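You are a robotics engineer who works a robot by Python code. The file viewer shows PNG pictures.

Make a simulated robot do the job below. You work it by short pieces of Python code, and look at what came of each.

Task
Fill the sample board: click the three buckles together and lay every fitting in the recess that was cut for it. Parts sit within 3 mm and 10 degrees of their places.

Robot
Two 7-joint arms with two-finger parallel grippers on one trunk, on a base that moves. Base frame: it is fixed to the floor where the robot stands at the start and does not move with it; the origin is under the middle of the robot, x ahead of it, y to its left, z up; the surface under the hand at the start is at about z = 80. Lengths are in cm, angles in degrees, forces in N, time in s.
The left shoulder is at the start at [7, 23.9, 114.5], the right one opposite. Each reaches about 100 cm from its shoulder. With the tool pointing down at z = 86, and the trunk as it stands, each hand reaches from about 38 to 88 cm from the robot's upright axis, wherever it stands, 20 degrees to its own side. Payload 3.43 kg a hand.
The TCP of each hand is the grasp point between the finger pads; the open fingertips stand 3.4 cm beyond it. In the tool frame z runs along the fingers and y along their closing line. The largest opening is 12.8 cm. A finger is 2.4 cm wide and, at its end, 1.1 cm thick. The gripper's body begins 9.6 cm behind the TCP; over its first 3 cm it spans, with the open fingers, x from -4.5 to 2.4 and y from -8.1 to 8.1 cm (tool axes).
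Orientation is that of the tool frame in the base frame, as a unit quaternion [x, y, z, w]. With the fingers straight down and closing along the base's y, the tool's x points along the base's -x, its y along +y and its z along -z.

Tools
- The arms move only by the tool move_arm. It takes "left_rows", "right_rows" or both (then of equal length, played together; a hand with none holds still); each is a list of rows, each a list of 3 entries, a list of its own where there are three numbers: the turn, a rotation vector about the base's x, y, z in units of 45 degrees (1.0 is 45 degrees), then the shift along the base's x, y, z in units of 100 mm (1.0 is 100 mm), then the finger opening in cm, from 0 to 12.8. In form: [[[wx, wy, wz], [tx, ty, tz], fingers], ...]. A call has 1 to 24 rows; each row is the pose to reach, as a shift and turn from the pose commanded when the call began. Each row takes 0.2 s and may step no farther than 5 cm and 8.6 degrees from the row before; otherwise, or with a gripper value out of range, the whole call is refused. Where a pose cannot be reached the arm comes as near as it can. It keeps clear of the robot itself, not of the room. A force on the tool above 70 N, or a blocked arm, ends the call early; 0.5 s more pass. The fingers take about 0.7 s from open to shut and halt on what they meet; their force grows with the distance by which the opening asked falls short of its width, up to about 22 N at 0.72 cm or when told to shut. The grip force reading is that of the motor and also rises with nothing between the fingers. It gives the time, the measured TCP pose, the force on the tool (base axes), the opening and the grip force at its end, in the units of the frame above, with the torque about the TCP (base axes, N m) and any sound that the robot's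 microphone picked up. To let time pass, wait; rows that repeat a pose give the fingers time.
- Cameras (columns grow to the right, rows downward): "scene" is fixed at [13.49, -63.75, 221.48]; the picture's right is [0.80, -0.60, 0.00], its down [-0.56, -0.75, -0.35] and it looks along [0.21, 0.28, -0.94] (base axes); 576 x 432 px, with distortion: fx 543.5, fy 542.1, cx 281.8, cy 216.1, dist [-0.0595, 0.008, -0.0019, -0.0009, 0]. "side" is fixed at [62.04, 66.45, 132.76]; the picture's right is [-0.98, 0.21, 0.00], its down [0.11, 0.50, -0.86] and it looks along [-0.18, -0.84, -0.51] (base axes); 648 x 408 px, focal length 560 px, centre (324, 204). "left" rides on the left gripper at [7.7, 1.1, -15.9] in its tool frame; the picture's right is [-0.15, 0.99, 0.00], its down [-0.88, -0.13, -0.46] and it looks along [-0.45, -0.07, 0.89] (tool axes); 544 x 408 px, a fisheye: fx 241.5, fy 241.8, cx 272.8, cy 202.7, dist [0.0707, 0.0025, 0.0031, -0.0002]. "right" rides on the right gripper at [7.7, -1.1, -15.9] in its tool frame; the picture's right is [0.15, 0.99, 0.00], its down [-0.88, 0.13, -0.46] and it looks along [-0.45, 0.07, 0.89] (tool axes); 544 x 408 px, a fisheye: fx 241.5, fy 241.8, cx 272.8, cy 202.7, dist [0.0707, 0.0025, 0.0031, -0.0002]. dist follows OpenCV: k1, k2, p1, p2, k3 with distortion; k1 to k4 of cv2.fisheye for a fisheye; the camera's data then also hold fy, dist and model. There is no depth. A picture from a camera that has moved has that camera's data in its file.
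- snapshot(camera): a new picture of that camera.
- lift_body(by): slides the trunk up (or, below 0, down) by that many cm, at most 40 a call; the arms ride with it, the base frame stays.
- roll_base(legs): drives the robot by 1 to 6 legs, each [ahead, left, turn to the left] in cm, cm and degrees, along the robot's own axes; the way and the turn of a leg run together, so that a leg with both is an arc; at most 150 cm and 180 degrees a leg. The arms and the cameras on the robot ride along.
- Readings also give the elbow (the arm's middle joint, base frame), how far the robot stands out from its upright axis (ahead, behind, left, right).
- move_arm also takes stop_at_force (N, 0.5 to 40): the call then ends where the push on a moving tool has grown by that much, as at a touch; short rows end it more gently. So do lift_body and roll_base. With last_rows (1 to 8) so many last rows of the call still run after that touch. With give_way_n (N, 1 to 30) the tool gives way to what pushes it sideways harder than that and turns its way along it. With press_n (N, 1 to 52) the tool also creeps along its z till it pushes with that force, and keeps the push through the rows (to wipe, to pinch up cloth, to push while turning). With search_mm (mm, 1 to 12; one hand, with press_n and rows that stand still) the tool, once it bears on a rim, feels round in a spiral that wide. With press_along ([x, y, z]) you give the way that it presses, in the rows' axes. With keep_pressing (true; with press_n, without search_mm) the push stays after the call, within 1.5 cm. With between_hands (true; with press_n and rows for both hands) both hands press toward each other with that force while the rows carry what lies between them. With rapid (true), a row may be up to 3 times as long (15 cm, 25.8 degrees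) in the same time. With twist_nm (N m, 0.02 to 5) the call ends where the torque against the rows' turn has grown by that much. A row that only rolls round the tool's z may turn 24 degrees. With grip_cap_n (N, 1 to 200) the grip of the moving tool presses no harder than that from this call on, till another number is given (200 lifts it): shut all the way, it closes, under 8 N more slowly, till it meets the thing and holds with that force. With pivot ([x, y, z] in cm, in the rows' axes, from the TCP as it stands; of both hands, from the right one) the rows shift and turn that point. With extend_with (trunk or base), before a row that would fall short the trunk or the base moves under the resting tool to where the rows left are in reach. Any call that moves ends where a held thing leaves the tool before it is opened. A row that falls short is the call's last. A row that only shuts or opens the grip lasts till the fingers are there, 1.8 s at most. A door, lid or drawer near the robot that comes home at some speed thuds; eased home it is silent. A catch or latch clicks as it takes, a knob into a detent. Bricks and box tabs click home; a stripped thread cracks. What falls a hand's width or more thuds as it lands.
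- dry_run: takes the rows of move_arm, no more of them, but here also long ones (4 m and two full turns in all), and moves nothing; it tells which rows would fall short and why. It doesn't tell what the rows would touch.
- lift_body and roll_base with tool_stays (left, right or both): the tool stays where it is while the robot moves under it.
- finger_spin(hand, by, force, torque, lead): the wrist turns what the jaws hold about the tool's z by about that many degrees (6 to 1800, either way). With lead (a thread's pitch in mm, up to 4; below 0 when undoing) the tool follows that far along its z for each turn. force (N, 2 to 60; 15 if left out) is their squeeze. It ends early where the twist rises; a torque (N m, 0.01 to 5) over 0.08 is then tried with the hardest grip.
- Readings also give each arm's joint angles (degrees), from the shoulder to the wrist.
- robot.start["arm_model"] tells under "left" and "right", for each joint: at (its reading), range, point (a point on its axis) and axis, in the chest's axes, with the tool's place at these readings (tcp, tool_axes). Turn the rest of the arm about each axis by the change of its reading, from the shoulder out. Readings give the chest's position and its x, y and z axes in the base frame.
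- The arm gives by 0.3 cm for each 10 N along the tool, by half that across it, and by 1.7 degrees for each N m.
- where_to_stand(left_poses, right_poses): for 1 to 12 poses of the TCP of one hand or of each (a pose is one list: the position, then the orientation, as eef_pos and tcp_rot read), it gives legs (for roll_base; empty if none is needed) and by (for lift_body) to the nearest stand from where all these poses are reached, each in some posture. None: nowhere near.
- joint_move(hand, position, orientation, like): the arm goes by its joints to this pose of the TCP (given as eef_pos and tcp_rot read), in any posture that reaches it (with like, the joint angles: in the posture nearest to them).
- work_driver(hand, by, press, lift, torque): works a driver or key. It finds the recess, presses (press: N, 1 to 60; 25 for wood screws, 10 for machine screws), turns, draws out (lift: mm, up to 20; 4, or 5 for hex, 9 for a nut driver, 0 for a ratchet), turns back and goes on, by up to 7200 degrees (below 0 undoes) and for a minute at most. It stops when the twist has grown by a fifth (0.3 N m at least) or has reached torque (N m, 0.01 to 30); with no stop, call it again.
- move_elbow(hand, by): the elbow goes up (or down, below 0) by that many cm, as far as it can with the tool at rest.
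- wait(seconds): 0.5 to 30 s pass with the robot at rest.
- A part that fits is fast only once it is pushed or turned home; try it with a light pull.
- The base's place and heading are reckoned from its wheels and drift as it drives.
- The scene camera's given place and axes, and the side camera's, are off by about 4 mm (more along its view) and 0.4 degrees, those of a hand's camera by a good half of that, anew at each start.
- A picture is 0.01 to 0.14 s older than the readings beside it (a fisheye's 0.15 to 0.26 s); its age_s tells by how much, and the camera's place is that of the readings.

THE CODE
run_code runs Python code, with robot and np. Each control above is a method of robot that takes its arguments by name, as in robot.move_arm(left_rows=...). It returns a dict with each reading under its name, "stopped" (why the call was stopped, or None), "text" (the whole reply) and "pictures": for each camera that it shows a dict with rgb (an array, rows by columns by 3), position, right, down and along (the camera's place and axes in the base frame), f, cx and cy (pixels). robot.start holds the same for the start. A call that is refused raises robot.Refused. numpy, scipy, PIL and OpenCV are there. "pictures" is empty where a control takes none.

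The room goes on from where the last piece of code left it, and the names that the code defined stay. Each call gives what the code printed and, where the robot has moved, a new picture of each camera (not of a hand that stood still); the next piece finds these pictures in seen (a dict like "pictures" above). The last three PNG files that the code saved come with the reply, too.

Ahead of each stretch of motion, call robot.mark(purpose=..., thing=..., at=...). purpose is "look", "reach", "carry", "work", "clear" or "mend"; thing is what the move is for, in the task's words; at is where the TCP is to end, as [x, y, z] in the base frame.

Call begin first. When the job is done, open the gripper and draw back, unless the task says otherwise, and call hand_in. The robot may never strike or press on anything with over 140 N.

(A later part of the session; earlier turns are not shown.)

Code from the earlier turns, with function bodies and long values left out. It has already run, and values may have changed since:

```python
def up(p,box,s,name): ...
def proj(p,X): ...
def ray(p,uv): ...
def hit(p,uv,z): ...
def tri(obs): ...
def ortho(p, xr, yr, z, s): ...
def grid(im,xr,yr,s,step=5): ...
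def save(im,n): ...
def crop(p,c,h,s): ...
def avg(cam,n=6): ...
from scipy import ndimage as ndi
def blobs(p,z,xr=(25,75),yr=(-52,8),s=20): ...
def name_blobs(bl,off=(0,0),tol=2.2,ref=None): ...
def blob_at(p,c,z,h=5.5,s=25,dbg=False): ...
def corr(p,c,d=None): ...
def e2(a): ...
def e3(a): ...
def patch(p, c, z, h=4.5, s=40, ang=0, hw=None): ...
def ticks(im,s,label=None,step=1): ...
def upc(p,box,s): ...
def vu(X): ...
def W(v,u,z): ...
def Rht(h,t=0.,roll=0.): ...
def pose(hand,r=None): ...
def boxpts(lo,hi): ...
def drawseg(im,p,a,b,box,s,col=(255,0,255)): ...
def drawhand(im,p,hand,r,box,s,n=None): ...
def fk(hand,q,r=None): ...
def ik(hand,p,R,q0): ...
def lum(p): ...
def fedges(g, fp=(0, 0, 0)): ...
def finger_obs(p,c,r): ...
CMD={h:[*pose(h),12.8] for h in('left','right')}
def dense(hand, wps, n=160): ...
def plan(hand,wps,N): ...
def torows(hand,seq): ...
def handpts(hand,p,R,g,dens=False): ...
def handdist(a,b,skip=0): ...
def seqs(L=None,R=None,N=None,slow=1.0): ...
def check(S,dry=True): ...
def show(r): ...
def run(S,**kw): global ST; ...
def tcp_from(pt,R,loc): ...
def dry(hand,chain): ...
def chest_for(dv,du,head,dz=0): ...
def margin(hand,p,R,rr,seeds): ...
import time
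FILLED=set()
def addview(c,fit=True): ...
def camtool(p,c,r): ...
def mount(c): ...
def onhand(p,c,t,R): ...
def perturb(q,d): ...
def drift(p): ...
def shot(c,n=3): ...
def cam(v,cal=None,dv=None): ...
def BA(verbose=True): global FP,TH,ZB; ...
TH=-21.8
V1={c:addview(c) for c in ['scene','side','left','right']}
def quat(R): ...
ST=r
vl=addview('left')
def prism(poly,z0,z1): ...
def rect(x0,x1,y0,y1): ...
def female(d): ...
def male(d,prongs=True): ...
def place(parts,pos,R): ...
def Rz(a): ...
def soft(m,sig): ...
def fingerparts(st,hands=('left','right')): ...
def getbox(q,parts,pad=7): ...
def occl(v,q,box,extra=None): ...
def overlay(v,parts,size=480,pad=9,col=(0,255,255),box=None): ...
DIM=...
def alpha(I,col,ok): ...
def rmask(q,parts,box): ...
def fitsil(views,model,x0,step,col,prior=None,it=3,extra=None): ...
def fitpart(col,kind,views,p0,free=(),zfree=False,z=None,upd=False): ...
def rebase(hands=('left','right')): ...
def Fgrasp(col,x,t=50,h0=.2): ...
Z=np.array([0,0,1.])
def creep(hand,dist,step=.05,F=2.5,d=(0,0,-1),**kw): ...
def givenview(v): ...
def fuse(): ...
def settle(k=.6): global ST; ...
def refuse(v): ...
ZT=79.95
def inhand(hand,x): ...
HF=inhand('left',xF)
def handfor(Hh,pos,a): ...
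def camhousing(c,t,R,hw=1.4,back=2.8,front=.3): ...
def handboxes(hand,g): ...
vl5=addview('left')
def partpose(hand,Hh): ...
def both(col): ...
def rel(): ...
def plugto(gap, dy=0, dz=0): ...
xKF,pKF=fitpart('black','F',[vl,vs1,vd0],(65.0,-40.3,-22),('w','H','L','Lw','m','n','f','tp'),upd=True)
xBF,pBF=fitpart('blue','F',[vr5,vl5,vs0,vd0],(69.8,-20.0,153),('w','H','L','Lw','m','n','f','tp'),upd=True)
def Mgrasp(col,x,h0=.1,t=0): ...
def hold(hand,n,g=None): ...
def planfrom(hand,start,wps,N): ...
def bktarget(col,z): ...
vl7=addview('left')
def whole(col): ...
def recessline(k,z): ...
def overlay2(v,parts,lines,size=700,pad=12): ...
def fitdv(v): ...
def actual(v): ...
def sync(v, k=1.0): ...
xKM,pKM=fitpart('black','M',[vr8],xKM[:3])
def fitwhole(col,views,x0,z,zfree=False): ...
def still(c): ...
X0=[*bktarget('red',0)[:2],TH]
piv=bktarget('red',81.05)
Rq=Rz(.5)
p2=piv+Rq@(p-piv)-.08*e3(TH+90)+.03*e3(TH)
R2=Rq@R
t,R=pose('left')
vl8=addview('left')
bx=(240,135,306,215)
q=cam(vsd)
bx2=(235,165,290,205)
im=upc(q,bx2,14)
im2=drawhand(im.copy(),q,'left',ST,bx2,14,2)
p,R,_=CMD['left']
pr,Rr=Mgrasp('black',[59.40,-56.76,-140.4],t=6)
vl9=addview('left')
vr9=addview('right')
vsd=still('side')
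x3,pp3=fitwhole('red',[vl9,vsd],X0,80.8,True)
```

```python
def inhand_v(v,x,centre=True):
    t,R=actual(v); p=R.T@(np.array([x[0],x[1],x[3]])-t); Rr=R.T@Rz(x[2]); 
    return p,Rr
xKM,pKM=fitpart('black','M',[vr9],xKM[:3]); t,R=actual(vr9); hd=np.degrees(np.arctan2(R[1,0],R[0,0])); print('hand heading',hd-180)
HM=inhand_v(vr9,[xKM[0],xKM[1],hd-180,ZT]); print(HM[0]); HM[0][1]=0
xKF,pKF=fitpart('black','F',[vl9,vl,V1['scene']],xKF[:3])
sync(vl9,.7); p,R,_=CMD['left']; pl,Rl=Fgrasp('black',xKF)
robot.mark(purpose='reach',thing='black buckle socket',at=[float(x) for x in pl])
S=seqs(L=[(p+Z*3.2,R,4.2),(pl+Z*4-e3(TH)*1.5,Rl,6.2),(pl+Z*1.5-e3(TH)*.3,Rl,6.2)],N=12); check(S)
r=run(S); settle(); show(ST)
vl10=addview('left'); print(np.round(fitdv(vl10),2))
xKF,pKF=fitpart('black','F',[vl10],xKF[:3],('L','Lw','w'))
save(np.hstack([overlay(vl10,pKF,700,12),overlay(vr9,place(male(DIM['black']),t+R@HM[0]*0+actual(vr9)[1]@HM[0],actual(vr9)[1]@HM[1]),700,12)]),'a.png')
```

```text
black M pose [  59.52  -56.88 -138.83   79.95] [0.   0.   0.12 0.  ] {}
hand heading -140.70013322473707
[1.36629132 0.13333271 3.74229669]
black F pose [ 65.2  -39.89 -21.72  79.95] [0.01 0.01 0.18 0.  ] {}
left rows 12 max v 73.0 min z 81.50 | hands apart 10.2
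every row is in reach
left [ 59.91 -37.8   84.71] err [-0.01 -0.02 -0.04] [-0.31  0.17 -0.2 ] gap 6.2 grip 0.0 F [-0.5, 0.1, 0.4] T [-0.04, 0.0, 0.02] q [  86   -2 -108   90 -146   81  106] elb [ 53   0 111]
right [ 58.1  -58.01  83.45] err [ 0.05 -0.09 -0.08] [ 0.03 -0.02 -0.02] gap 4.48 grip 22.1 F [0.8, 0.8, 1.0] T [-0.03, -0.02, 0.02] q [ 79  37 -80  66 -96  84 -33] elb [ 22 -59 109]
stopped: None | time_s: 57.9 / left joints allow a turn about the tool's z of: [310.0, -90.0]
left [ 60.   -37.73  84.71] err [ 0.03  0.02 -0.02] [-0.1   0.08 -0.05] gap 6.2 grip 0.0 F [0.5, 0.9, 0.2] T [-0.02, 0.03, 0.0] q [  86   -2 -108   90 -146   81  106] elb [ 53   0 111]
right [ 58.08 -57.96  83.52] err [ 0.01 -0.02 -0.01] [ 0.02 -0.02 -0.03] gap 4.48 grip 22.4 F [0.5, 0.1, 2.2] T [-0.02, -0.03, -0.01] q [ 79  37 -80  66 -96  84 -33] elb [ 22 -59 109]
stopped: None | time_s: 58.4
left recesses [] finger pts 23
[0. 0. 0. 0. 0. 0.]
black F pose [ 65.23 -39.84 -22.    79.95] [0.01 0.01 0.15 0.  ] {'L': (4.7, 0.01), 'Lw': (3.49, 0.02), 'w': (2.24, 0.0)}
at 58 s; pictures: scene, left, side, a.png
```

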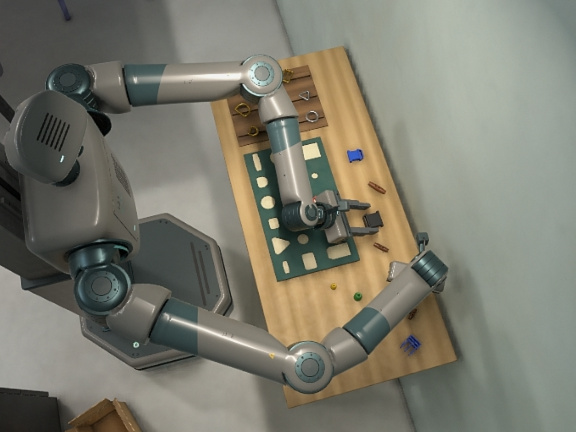

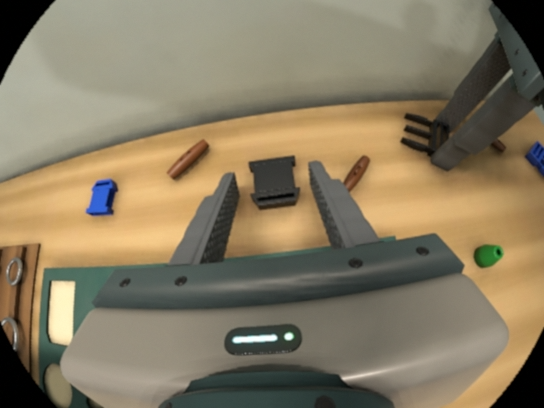

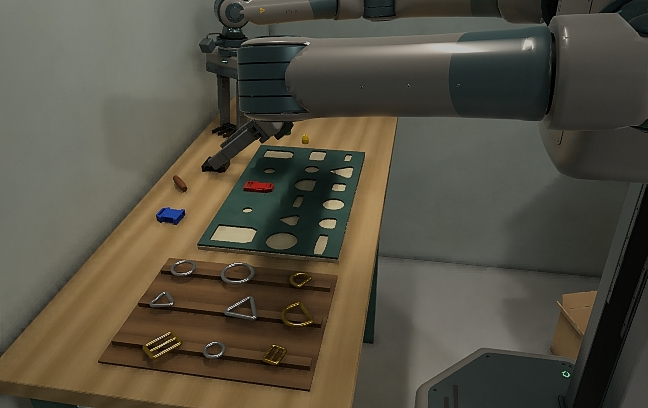

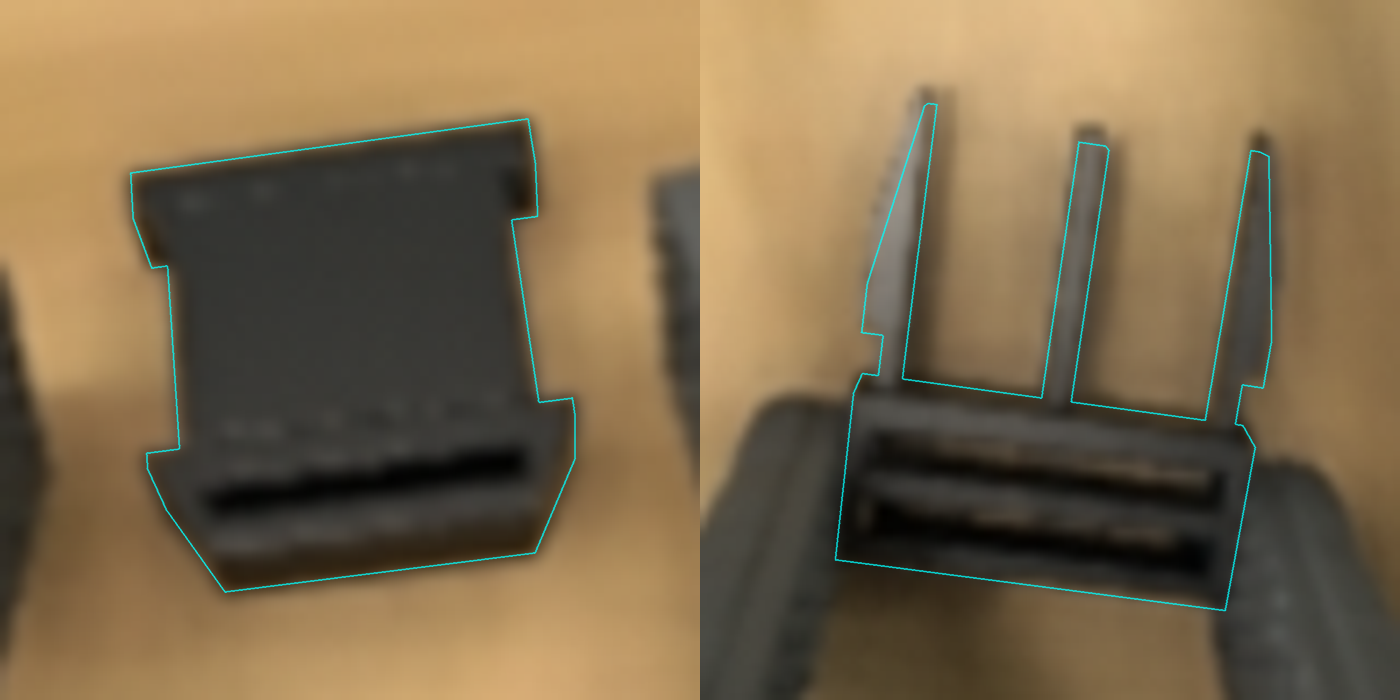

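```python
DIM['black'].update(L=4.7,Lw=3.49,w=2.24,wm=2.24,Lp=3.35)
pl,Rl=Fgrasp('black',xKF,h0=.22)
S=seqs(L=[(pl,Rl,5.6)],N=5); S['left']+=[(pl,Rl,5.2),(pl,Rl,0),(pl,Rl,0)]
r=run(S); settle(); show(ST)
vl11=addview('left'); fitdv(vl11)
xKF,pKF=fitpart('black','F',[vl11],xKF[:3]); HF=inhand_v(vl11,xKF); print(HF)
save(overlay(vl11,pKF,700,12),'a.png')
```

```text
left [ 60.23 -37.78  83.28] err [0.02 0.03 0.01] [-0.    0.21 -0.28] gap 4.51 grip 22.3 F [-0.6, 0.0, -0.6] T [0.0, -0.02, 0.03] q [  84   -2 -109   88 -147   79  105] elb [ 53   0 110]
right [ 58.1  -58.01  83.45] err [ 0.03 -0.06 -0.07] [0.   0.01 0.02] gap 4.48 grip 22.1 F [0.3, -0.1, 1.3] T [-0.03, -0.03, -0.02] q [ 79  37 -80  66 -96  84 -33] elb [ 22 -59 109]
stopped: None | time_s: 60.7 / left joints allow a turn about the tool's z of: [310.0, -80.0]
left [ 60.31 -37.73  83.19] err [ 0.04  0.03 -0.03] [ 0.01  0.1  -0.13] gap 4.51 grip 21.7 F [-1.1, 1.1, -0.1] T [0.01, 0.01, -0.02] q [  84   -2 -109   88 -147   79  105] elb [ 53   0 110]
right [ 58.08 -57.96  83.52] err [ 0.01 -0.01 -0.  ] [ 0.01 -0.01 -0.01] gap 4.48 grip 22.1 F [-0.1, 0.6, 1.1] T [-0.03, -0.02, -0.02] q [ 79  37 -80  66 -96  84 -33] elb [ 22 -59 109]
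stopped: None | time_s: 61.2
left recesses [] finger pts 14
black F pose [ 65.25 -39.74 -22.05  79.95] [0.01 0.01 0.15 0.  ] {}
(array([ 0.96880872, -0.01491188,  6.1679654 ]), array([[ 0.64596829, -0.00215217,  0.76336121],
       [-0.00469098, -0.99998834,  0.00115028],
       [ 0.76334983, -0.00432396, -0.64597085]]))
at 61 s; pictures: scene, left, side, a.png
```

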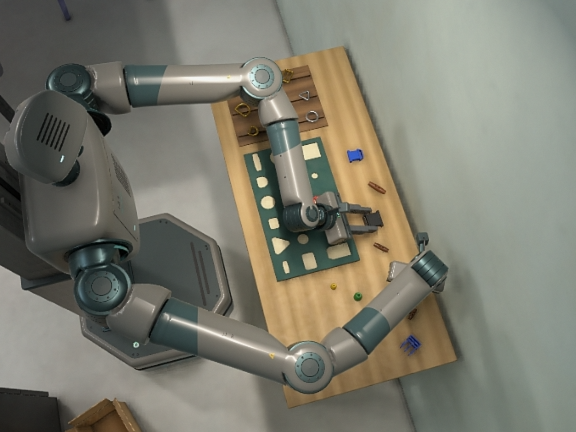

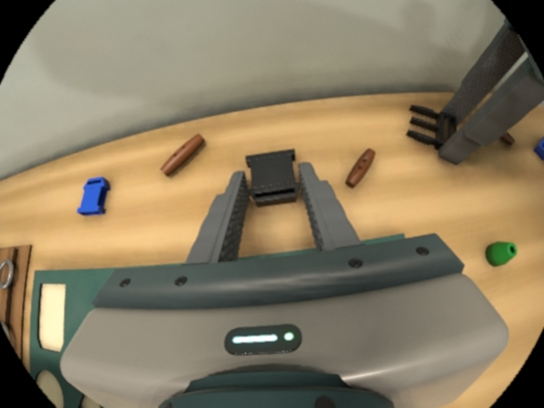

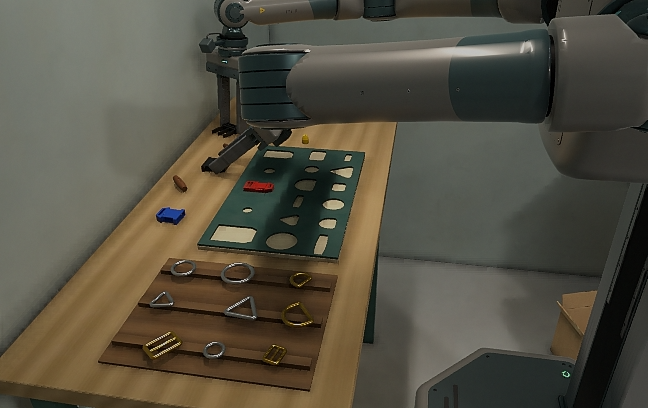

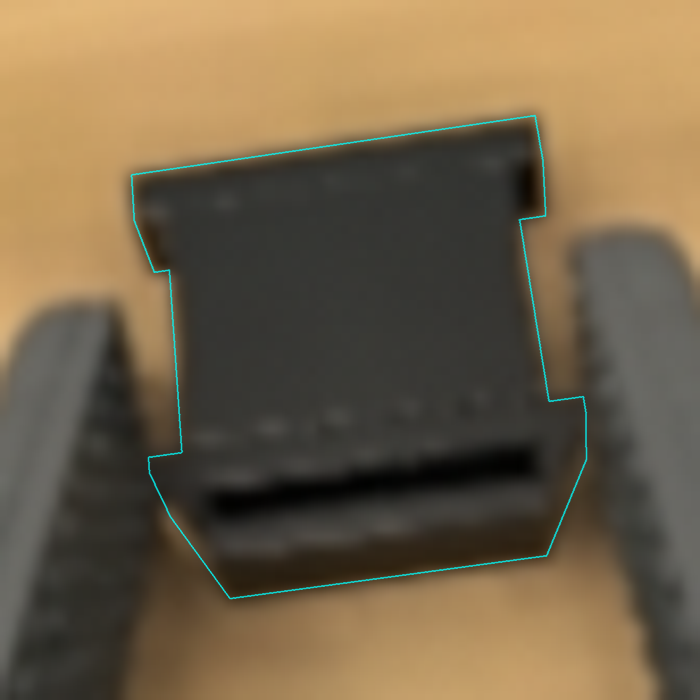

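```python
AA=TH-55; ax=e3(AA); J=W(69,-3,85.)
pl,Rl=handfor(HF,J,AA); pr,Rr=handfor(HM,J+ax*(DIM['black']['Lp']+.6),AA)
print('closed clearance',handdist((pl,Rl,4.5),(*handfor(HM,J,AA),4.5)))
p0,R0,_=CMD['left']; p1,R1,_=CMD['right']
S=seqs(L=[(p0+Z*3.5,R0,0),(pl,Rl,0)],R=[(p1+Z*4.5-e3(TH)*1.,R1,0),(pr+ax*4-e3(TH)*1.5+Z*.3,Rr,0),(pr,Rr,0)],N=18); check(S)
robot.mark(purpose='carry',thing='black buckle halves, in line with each other',at=[float(x) for x in pr])
r=run(S); settle(); show(ST)
vl12=addview('left'); vr12=addview('right'); rel()
save(np.hstack([overlay(vl12,both('black'),700,8),overlay(vr12,both('black'),700,8)]),'a.png')
```

```text
closed clearance 2.31244457118742
left rows 18 max v 73.4 min z 80.30 | right rows 18 max v 82.0 min z 80.24 | hands apart 6.3
every row is in reach
left [ 61.87 -23.08  88.33] err [0.1  0.07 0.09] [-0.43 -0.07  0.24] gap 4.51 grip 22.1 F [0.6, 0.0, 0.5] T [-0.01, 0.0, 0.02] q [  98   33 -120  110 -138   22   57] elb [ 58  25 118]
right [ 64.2  -33.95  88.44] err [-0.09 -0.05 -0.14] [-0.1  0.1  0. ] gap 4.48 grip 21.8 F [0.0, -0.2, -0.1] T [0.02, 0.01, 0.0] q [ 84  17 -82  67 -92  92 -75] elb [ 33 -49 111]
stopped: None | time_s: 66.2 / left joints allow a turn about the tool's z of: [260.0, -200.0] / right joints allow a turn about the tool's z of: [250.0, -90.0]
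left [ 61.79 -23.04  88.34] err [0.01 0.04 0.04] [-0.15  0.    0.05] gap 4.51 grip 21.9 F [0.3, 0.8, 0.2] T [0.01, 0.0, 0.0] q [  98   33 -120  110 -138   22   57] elb [ 58  25 118]
right [ 64.23 -33.89  88.46] err [-0.02  0.   -0.05] [-0.04  0.03 -0.01] gap 4.48 grip 22.3 F [-1.2, -0.2, -0.4] T [0.03, -0.03, 0.01] q [ 84  17 -82  67 -92  92 -75] elb [ 33 -49 111]
stopped: None | time_s: 66.7
left recesses ['bellL', 'bkM', 'dL', 'oS', 'slL', 'slS', 'triL'] finger pts 13
right recesses ['bellL', 'bkM', 'dL', 'oS', 'slL', 'triL'] finger pts 0
plug in socket frame [ 4.01 -0.12 -0.27] rot [ 0.    0.27 -0.16]
at 67 s; pictures: scene, right, left, side, a.png
```

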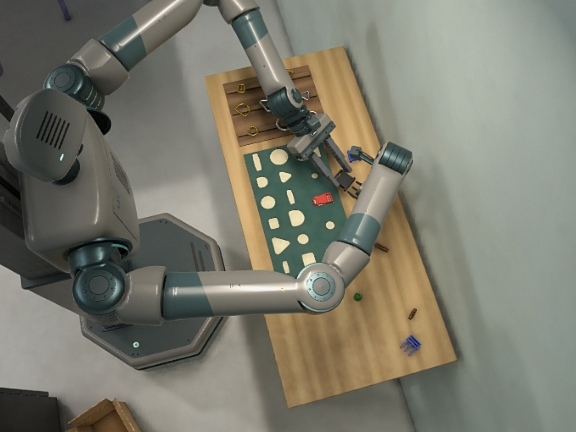

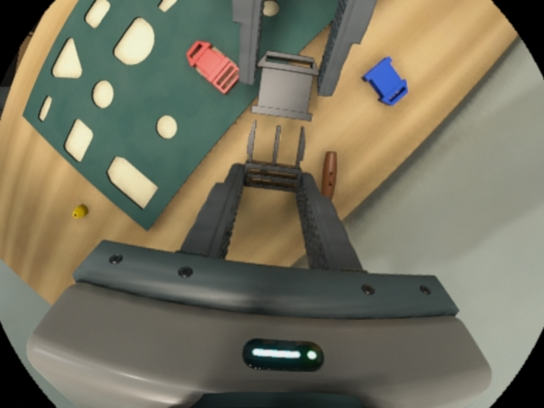

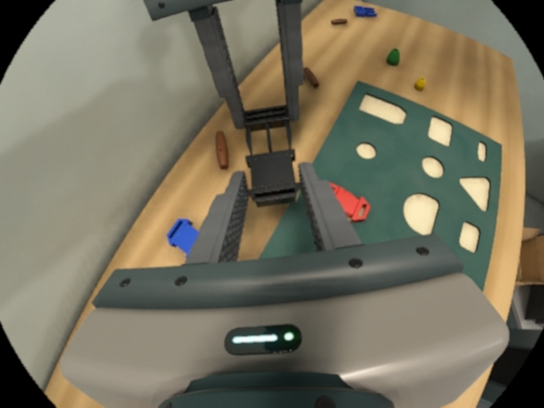

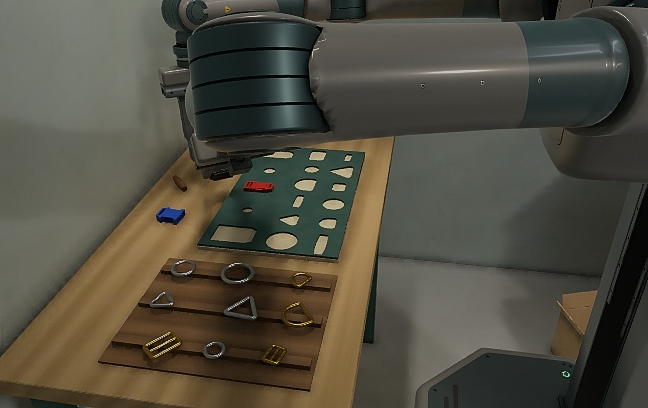

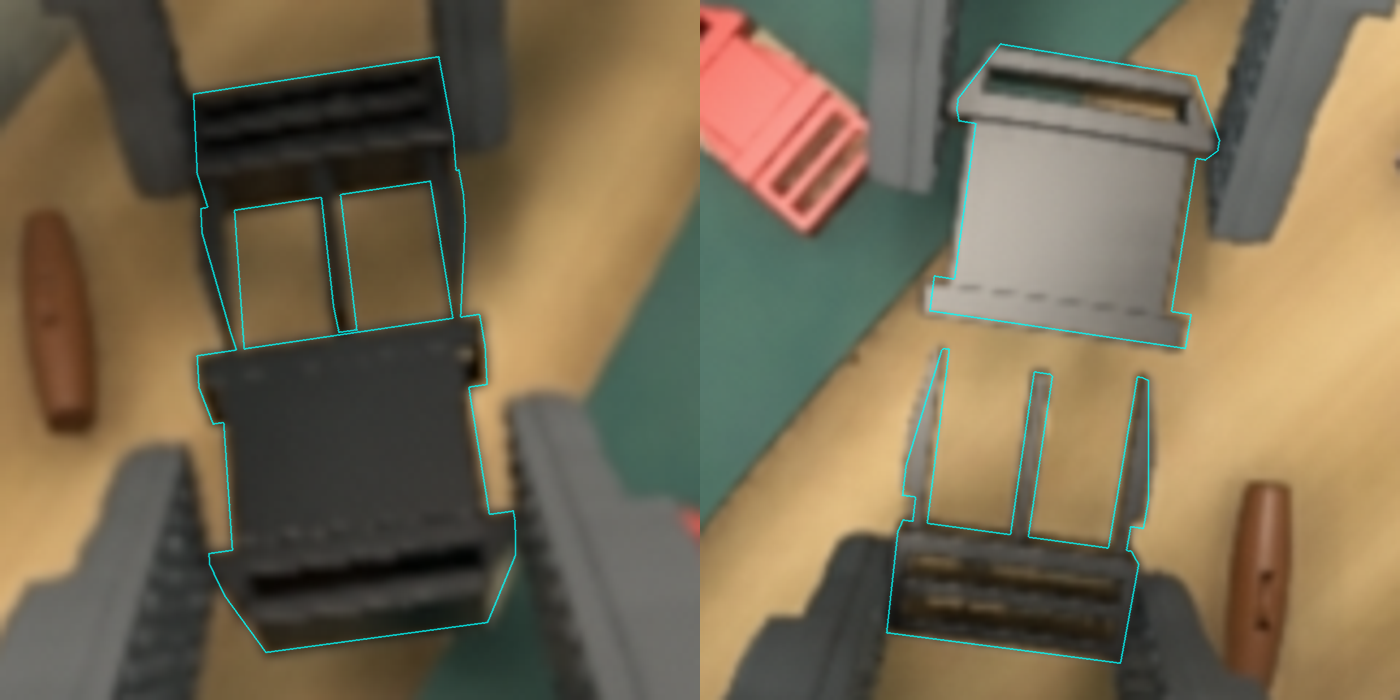

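```python
print(np.round(fitdv(vl12),2),np.round(fitdv(vr12),2))
def adopt(v):
    t,R=actual(v); h=v['cam']; ST[h+'_eef_pos']=t.tolist(); ST[h+'_tcp_rot']=quat(R)
adopt(vl12); adopt(vr12); rel()
robot.mark(purpose='work',thing='black buckle: click the plug into the socket',at=[float(x) for x in plugto(0)[0]])
Lp=DIM['black']['Lp']
seq=[(*plugto(Lp+g,0,-.05),0) for g in(.55,.35,.2,.05,-.1,-.25,-.4)]
r=run({'right':seq},stop_at_force=4)
settle(); print(ST['right_mean force'],ST['left_mean force'])
vl13=addview('left'); vr13=addview('right')
for v in(vl13,vr13): fitdv(v); adopt(v); v['off']=True
rel()
save(np.hstack([overlay(vl13,both('black'),700,8),overlay(vr13,both('black'),700,8)]),'a.png')
```

```text
[-0.1  -0.07  0.04 -0.02  0.17  0.05] [ 0.01 -0.04  0.06 -0.05  0.08 -0.17]
plug in socket frame [ 4.01 -0.   -0.24] rot [ 0.08  0.22 -0.38]
left [ 61.86 -23.03  88.36] err [0.08 0.05 0.06] [-0.21 -0.07  0.16] gap 4.51 grip 22.7 F [-0.3, 1.6, 1.3] T [-0.01, -0.04, 0.02] q [  98   33 -120  110 -138   22   57] elb [ 58  25 118]
right [ 64.14 -33.02  88.62] err [ 0.12 -0.18 -0.07] [0.02 0.15 0.06] gap 4.48 grip 22.6 F [1.5, -1.8, -0.2] T [-0.09, -0.05, -0.05] q [ 84  16 -82  68 -92  92 -74] elb [ 33 -49 111]
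stopped: None | time_s: 68.5 / right joints allow a turn about the tool's z of: [250.0, -90.0]
[0.25, -0.92, -1.29] [-0.53, 0.84, 0.52]
left recesses ['bellL', 'bkM', 'dL', 'oS', 'slL', 'slS', 'triL'] finger pts 12
right recesses ['bellL', 'bkM', 'dL', 'oS', 'slL', 'slS', 'triL'] finger pts 0
plug in socket frame [ 3.07  0.03 -0.03] rot [0.12 0.09 0.22]
at 69 s; pictures: scene, right, side, a.png
```

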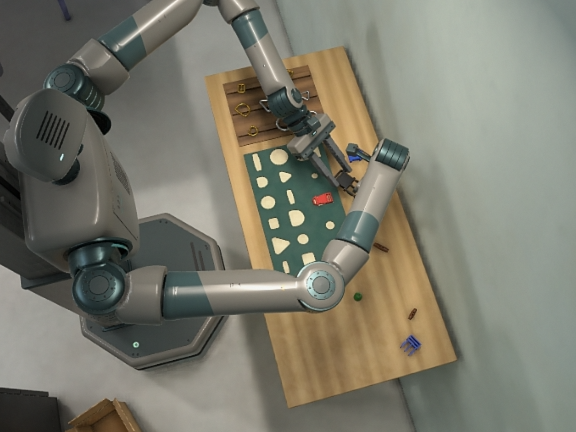

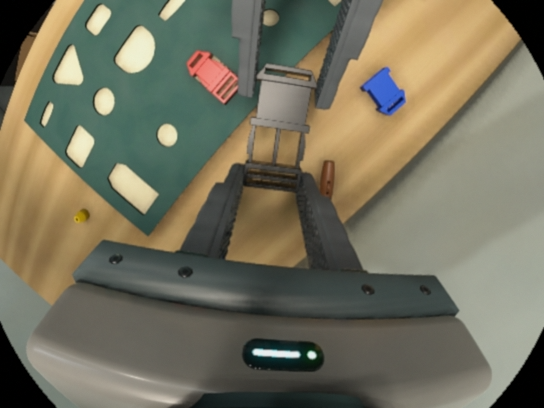

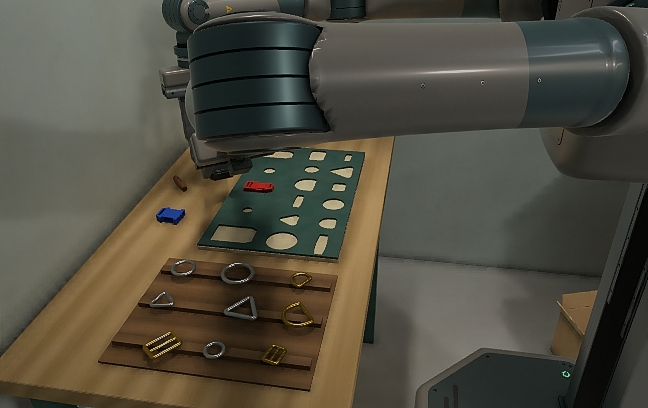

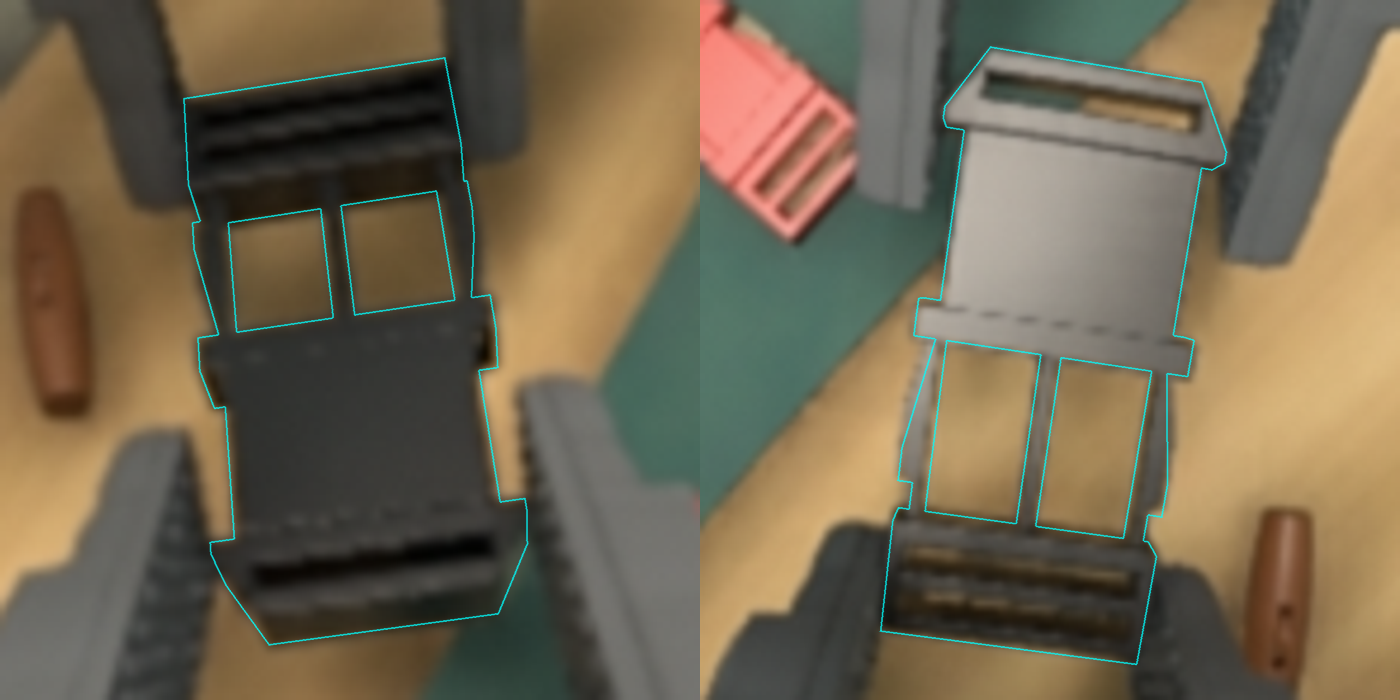

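```python
p,R,_=CMD['right']
seq=[(p-ax*d-Z*min(.1,d*.4),R,0) for d in np.linspace(0,3.45,19)[1:]]
r=run({'right':seq},stop_at_force=20)
fuse(); rel()
vl13=addview('left'); vr13=addview('right'); vl13['off']=vr13['off']=True
save(np.hstack([overlay(vl13,both('black'),700,8),overlay(vr13,both('black'),700,8)]),'a.png')
```

```text
left [ 61.8  -22.81  88.35] err [0.03 0.23 0.02] [0.31 0.06 0.22] gap 4.51 grip 21.6 F [-3.0, 7.7, -0.6] T [0.12, 0.01, 0.03] q [  98   33 -120  110 -138   22   57] elb [ 58  25 119]
right [ 63.31 -29.79  88.6 ] err [ 0.05 -0.26 -0.02] [-0.28  0.04 -0.23] gap 4.48 grip 21.8 F [2.8, -7.2, 1.1] T [-0.12, -0.02, -0.09] q [ 84  15 -82  71 -93  92 -70] elb [ 34 -48 111]
stopped: None | time_s: 73.1 / right joints allow a turn about the tool's z of: [240.0, -100.0] / heard: snap
plug in socket frame [ 0.15 -0.18 -0.1 ] rot [-0.06 -0.55 -0.18]
left recesses ['bellL', 'dL', 'oS', 'slL', 'slS', 'triL'] finger pts 10
right recesses ['bellL', 'bkM', 'dL', 'oS', 'slL', 'slS', 'triL'] finger pts 0
at 73 s; pictures: scene, right, side, a.png
```

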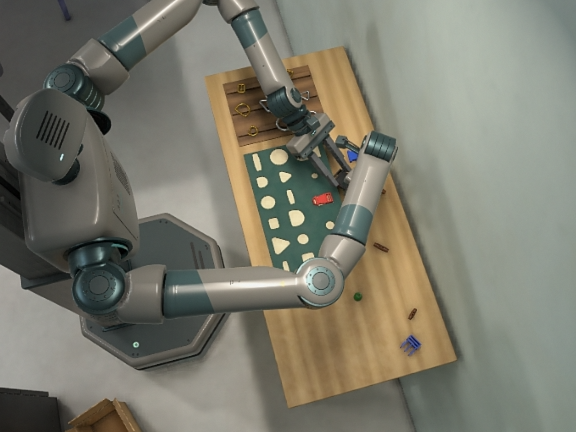

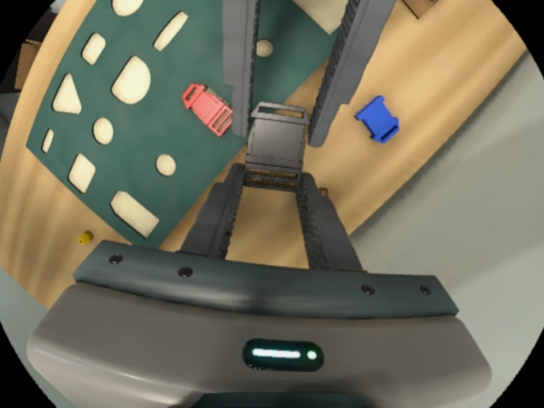

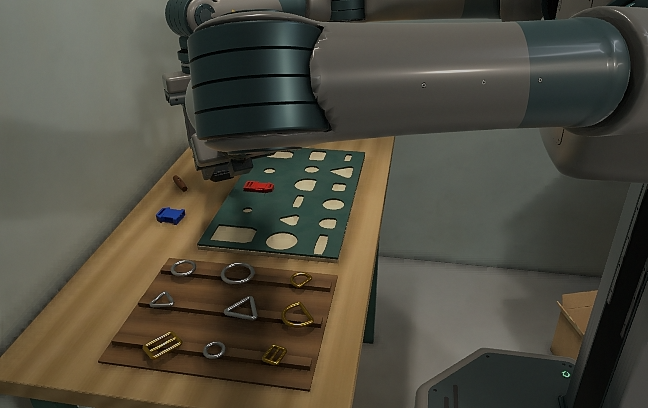

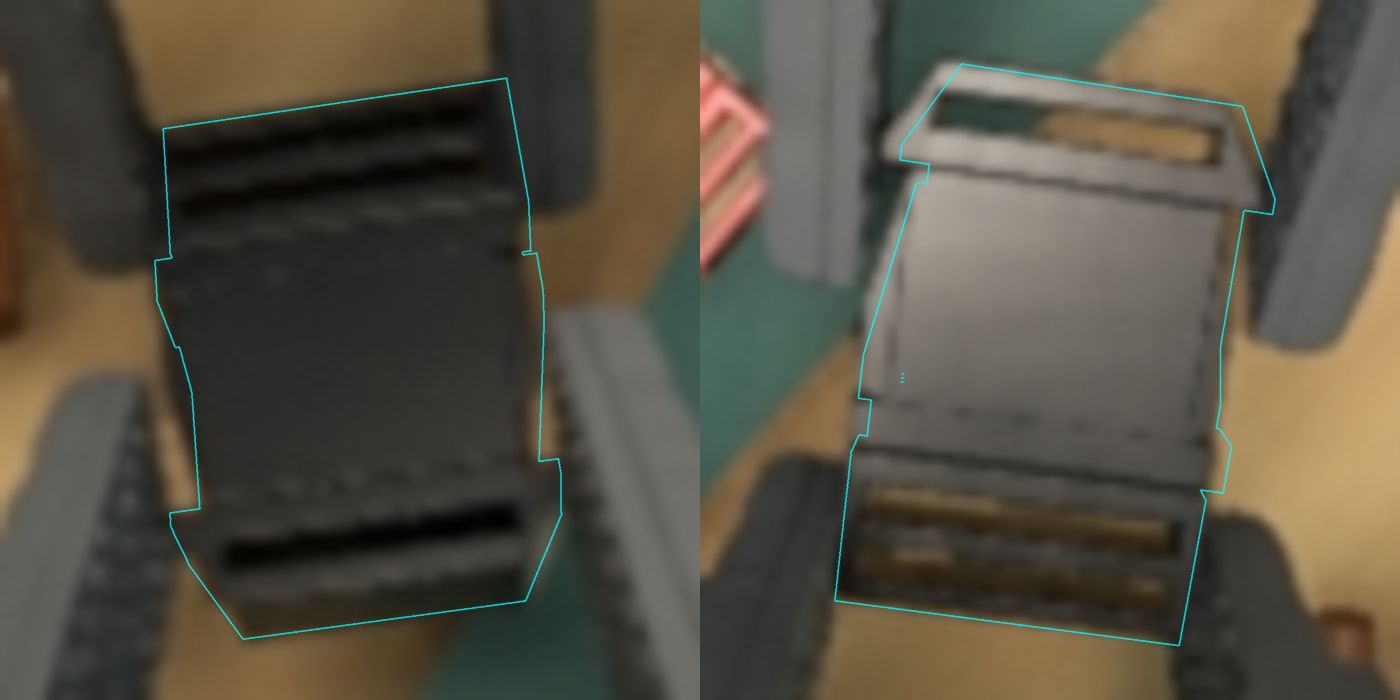

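```python
p,R,_=CMD['right']
robot.mark(purpose='work',thing='black buckle: light pull to check the click',at=[float(x) for x in p+ax*.95])
r=run({'right':[(p+ax*d,R,0) for d in(.25,.55,.8,.97,.97,.97)]})
print(r.get('right_mean force'),r.get('left_mean force'),np.dot(r['right_contact_force'],ax)); fuse(); rel()
p,R,_=CMD['right']
def Fvert(x,h0=.1):
    R=Rht(x[2],0); return np.array([x[0],x[1],ZT+h0+3.4])-1.0*e3(x[2]),R
pr,Rr=Fvert(xBF)
first=[(p-ax*.4,R,0),(p-ax*.4,R,6),(p-ax*.4,R,6)]
Sr=first+planfrom('right',first[-1],[(p+ax*3.5+Z*2.5,R,6),(W(74,-3,91),Rht(125,0),5.5),(pr+Z*3,Rr,5.2)],21)
pl,Rl=handfor(HF,bktarget('black',82.0),TH); p0,R0,_=CMD['left']
Sl=hold('left',5)+plan('left',[(pl+Z*1.5,Rht(TH-10,50),0),(pl,Rl,0)],13); Sl+=[Sl[-1]]*6
S={'left':Sl,'right':Sr}; check(S)
print([round(handdist(a,b),1) for a,b in zip(Sl,Sr)])
```

```text
left [ 61.77 -23.24  88.38] err [-0.   -0.2   0.05] [ 0.03 -0.04  0.26] gap 4.51 grip 21.6 F [1.0, -4.0, 0.0] T [0.1, 0.02, 0.14] q [  98   32 -119  110 -138   22   57] elb [ 58  25 119]
right [ 63.36 -30.25  88.74] err [-0.13  0.23  0.12] [ 0.06 -0.08 -0.15] gap 4.48 grip 22.2 F [-0.5, 1.9, -1.0] T [-0.04, -0.02, -0.15] q [ 84  15 -82  71 -92  92 -70] elb [ 34 -48 111]
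stopped: None | time_s: 74.4 / right joints allow a turn about the tool's z of: [240.0, -100.0]
[-0.53, 2.54, -0.35] [0.53, -2.82, 0.13] -1.9640288148805172
plug in socket frame [ 0.04 -0.06 -0.07] rot [-0.07  0.18 -0.13]
left rows 24 max v 68.7 min z 82.13 | right rows 24 max v 80.1 min z 83.05 | hands apart 2.5
every row is in reach
[np.float64(2.5), np.float64(3.1), np.float64(3.1), np.float64(3.2), np.float64(3.4), np.float64(4.0), np.float64(5.2), np.float64(6.9), np.float64(8.9), np.float64(10.8), np.float64(12.6), np.float64(14.4), np.float64(15.6), np.float64(15.8), np.float64(15.0), np.float64(14.0), np.float64(13.2), np.float64(12.7), np.float64(12.4), np.float64(12.2), np.float64(12.1), np.float64(11.9), np.float64(11.9), np.float64(11.8)]
at 74 s; pictures: scene, right, left, side
```

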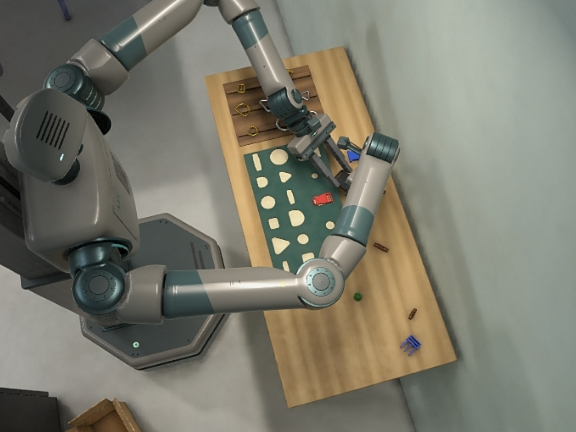

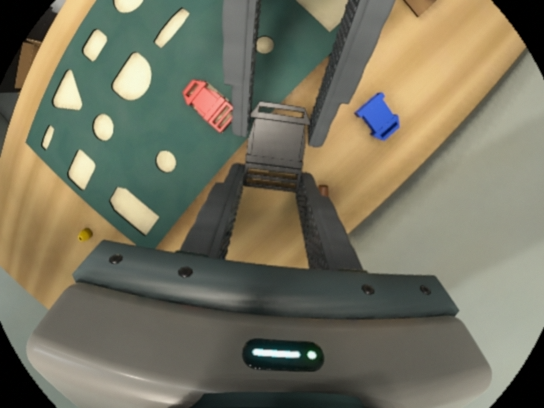

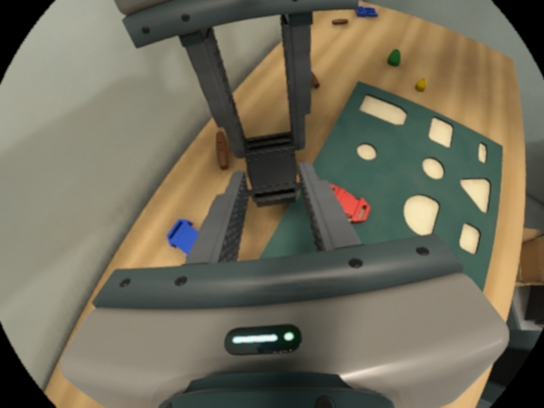

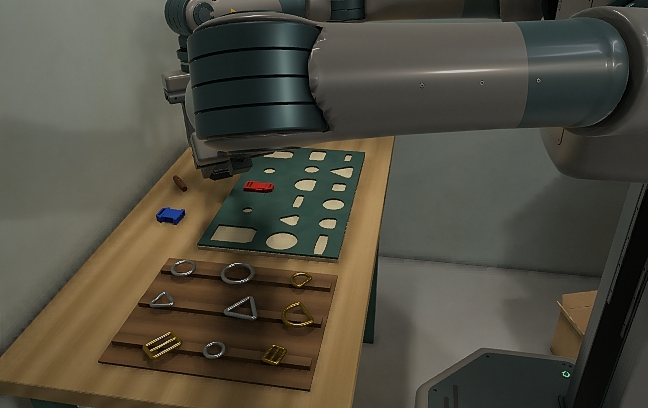

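```python
first=[(p-ax*.25,R,0),(p-ax*.25,R,6),(p-ax*.25,R,6)]; S['right'][:3]=first
robot.mark(purpose='carry',thing='black buckle to its recess (right hand on to the blue socket)',at=[float(x) for x in pl])
r=run(S); settle(); show(ST)
vl14=addview('left'); vr14=addview('right'); print(np.round(fitdv(vl14),2),np.round(fitdv(vr14),2))
def partact(v,Hh):
    t,R=actual(v); return t+R@Hh[0],R@Hh[1]
xBF,pBF=fitpart('blue','F',[vr14],xBF[:3],('L','Lw','w'))
save(np.hstack([overlay2(vl14,place(whole('black'),*partact(vl14,HF)),[recessline('bkL',80.85)]),overlay(vr14,pBF,700,12)]),'a.png')
```

```text
left [ 57.55 -10.31  85.22] err [ 0.09 -0.02 -0.02] [-0.03  0.23 -0.17] gap 4.51 grip 22.0 F [0.6, 0.4, -0.6] T [-0.01, -0.02, 0.03] q [  78   33 -104  134 -160   95  104] elb [ 57  25 106]
right [ 70.97 -20.11  86.49] err [0.02 0.11 0.04] [-0.09  0.14 -0.16] gap 5.25 grip 0.0 F [0.0, 0.4, 0.4] T [-0.01, -0.01, -0.03] q [  85   -6  -87   45  -96   89 -125] elb [ 39 -33 111]
stopped: None | time_s: 79.9 / left joints allow a turn about the tool's z of: [320.0, -80.0] / right joints allow a turn about the tool's z of: [300.0, -40.0]
left [ 57.54 -10.34  85.26] err [ 0.03 -0.02  0.01] [ 0.    0.06 -0.06] gap 4.51 grip 22.2 F [0.1, -0.4, 0.6] T [0.02, -0.01, 0.0] q [  78   33 -104  134 -160   95  104] elb [ 57  25 106]
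right [ 70.99 -20.13  86.47] err [0.01 0.04 0.01] [-0.03  0.06 -0.05] gap 5.25 grip 0.0 F [-0.6, -0.1, -0.7] T [-0.01, 0.01, 0.04] q [  85   -6  -87   45  -96   89 -125] elb [ 39 -33 111]
stopped: None | time_s: 80.4
left recesses ['bellS', 'dL'] finger pts 0
right recesses ['bellS'] finger pts 15
[-0.04 -0.11  0.03 -0.16  0.11  0.05] [-0.06 -0.07  0.02 -0.05  0.08  0.14]
blue F pose [ 69.97 -19.82 154.64  79.95] [0.01 0.01 0.19 0.  ] {'L': (4.15, 0.01), 'Lw': (2.84, 0.02), 'w': (1.75, 0.0)}
at 80 s; pictures: scene, right, left, side, a.png
```

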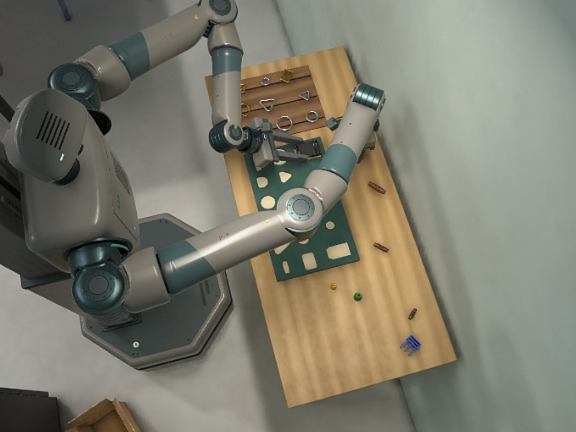

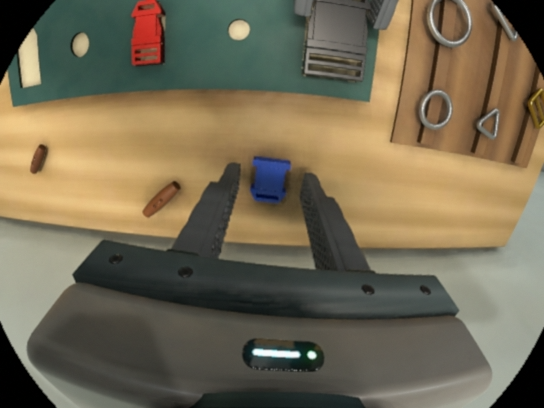

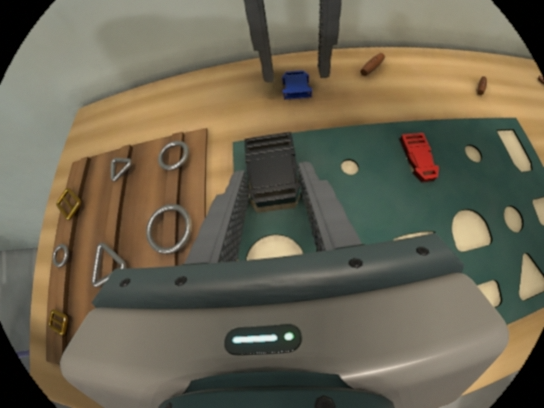

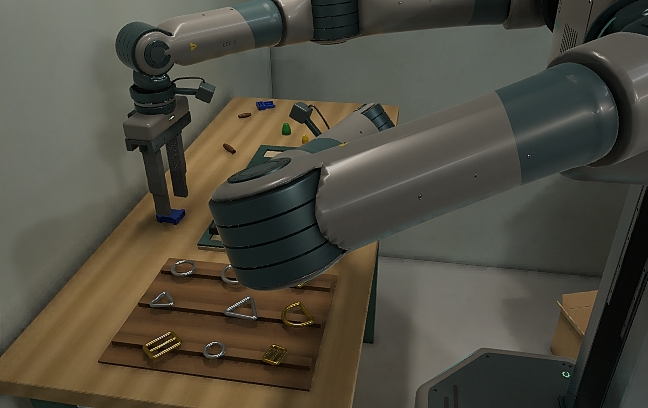

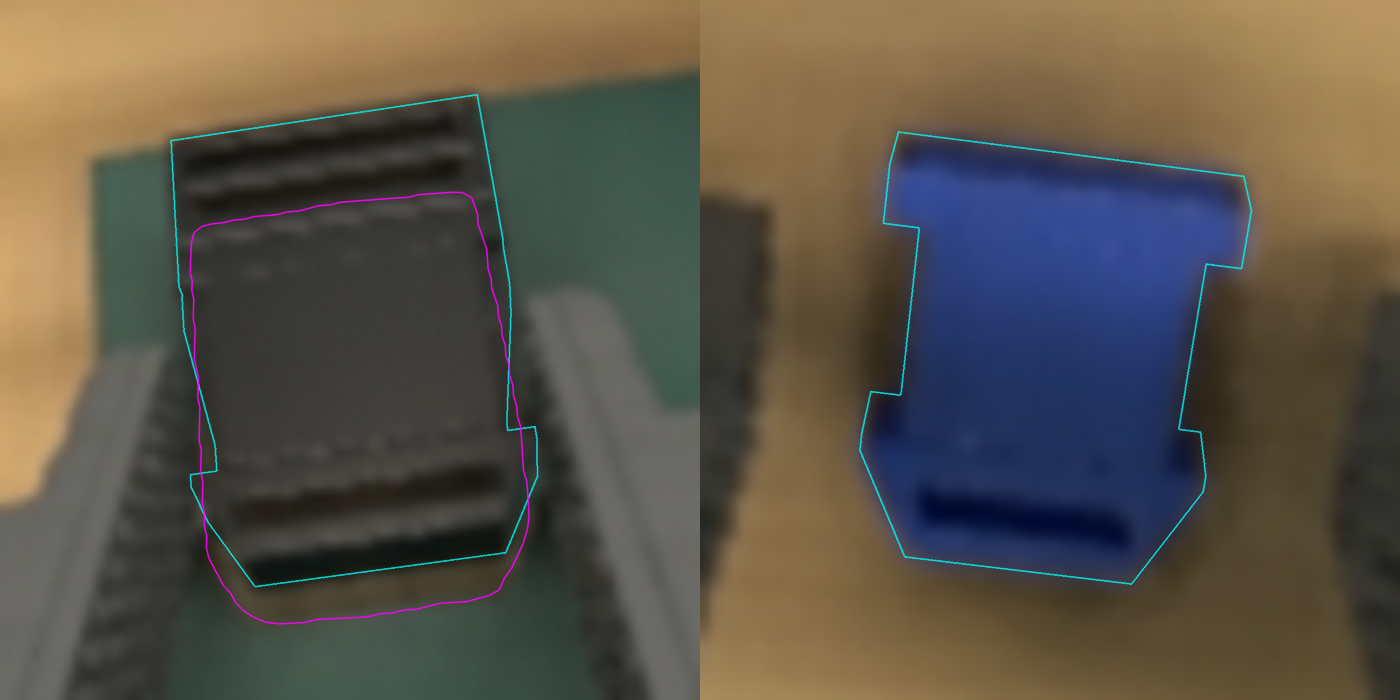

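```python
t0=time.time(); BA(); print(time.time()-t0)
print(np.round(fitdv(vl14),2),np.round(fitdv(vr14),2)); sync(vl14); sync(vr14)
xBF,pBF=fitpart('blue','F',[vr14],xBF[:3])
pl,Rl=handfor(HF,bktarget('black',81.35),TH); pr,Rr=Fvert(xBF,.15)
robot.mark(purpose='carry',thing='black buckle into its recess',at=[float(x) for x in pl-Z*.35])
S=seqs(L=[(pl,Rl,0)],R=[(pr,Rr,4.8)],N=6); check(S,False)
r=run(S); settle()
vl15=addview('left'); print(np.round(fitdv(vl15),2))
a,Ra=partact(vl15,HF); print('off',np.round(vu(a-bktarget('black',0)),2),a[2],np.degrees(np.arctan2(Ra[1,0],Ra[0,0]))-TH)
save(overlay2(vl15,place(whole('black'),a,Ra),[recessline('bkL',81.)]),'a.png')
```

```text
scene [-0.06  0.54  0.03 -0.63 -0.02 -0.17] +- [0.4  0.46 0.25 0.17 0.15 0.09]
side [-0.14  0.29 -0.45  0.02 -0.08  0.23] +- [0.31 0.3  0.36 0.17 0.17 0.19]
left [-0.03  0.18 -0.08 -0.09  0.3  -0.01] +- [0.03 0.05 0.05 0.12 0.08 0.07]
right [ 0.1   0.03  0.32 -0.03  0.07  0.35] +- [0.03 0.05 0.05 0.12 0.07 0.07]
TH -21.76 z 80.792 0.053 xy sd [0.041 0.04 ] FP [-0.02 -0.01  0.05  0.04]
[('s', 16, 0.03), ('s', 10, 0.07), ('l', 16, 0.08), ('r', 6, 0.09), ('l', 1, 0.03), ('l', 4, 0.07), ('r', 5, 0.04), ('l', 4, 0.06), ('r', 3, 0.04), ('l', 3, 0.03), ('r', 2, 0.07), ('l', 4, 0.04), ('l', 4, 0.02), ('r', 2, 0.05), ('l', 7, 0.07), ('r', 6, 0.1), ('l', 2, 0.06), ('r', 1, 0.05)] [0.21, 0.12, 0.15, 0.14, 0.23, 0.2, 0.28, 0.15, 0.22, 0.2, 0.37, 0.38, 0.16]
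dv [[-0.06, -0.02, 0.02, -0.01, 0.15, 0.01], [0.02, -0.01, 0.03, -0.06, 0.07, -0.13], [-0.01, -0.02, 0.02, -0.11, 0.08, 0.06], [-0.02, -0.03, 0.01, -0.03, 0.04, 0.09]]
4.469488143920898
[-0.01 -0.02  0.02 -0.1   0.09  0.08] [-0.02 -0.04  0.01 -0.03  0.03  0.07]
blue F pose [ 70.02 -19.78 154.5   79.95] [0.01 0.01 0.19 0.  ] {}
left rows 6 max v 60.6 min z 81.48 | right rows 6 max v 78.1 min z 80.10 | hands apart 11.8
left [ 57.52 -10.02  84.61] err [0.01 0.17 0.02] [-0.03  0.23 -0.15] gap 4.51 grip 21.8 F [0.0, 1.0, -0.1] T [-0.01, 0.0, 0.0] q [  77   33 -104  134 -161   95  104] elb [ 57  25 106]
right [ 71.01 -20.3   83.46] err [ 0.09 -0.09 -0.04] [ 0.01 -0.47 -0.16] gap 4.85 grip 0.1 F [0.3, -0.2, 0.4] T [-0.01, 0.02, 0.0] q [  83   -5  -88   45  -97   86 -125] elb [ 40 -34 110]
stopped: None | time_s: 81.9 / left joints allow a turn about the tool's z of: [320.0, -80.0] / right joints allow a turn about the tool's z of: [300.0, -40.0]
left recesses ['bellS', 'dL'] finger pts 1
[-0.04 -0.06 -0.03 -0.    0.06  0.13]
off [-0.06  0.03] 81.29050430802437 -0.04153543907220225
at 82 s; pictures: scene, right, left, side, a.png
```

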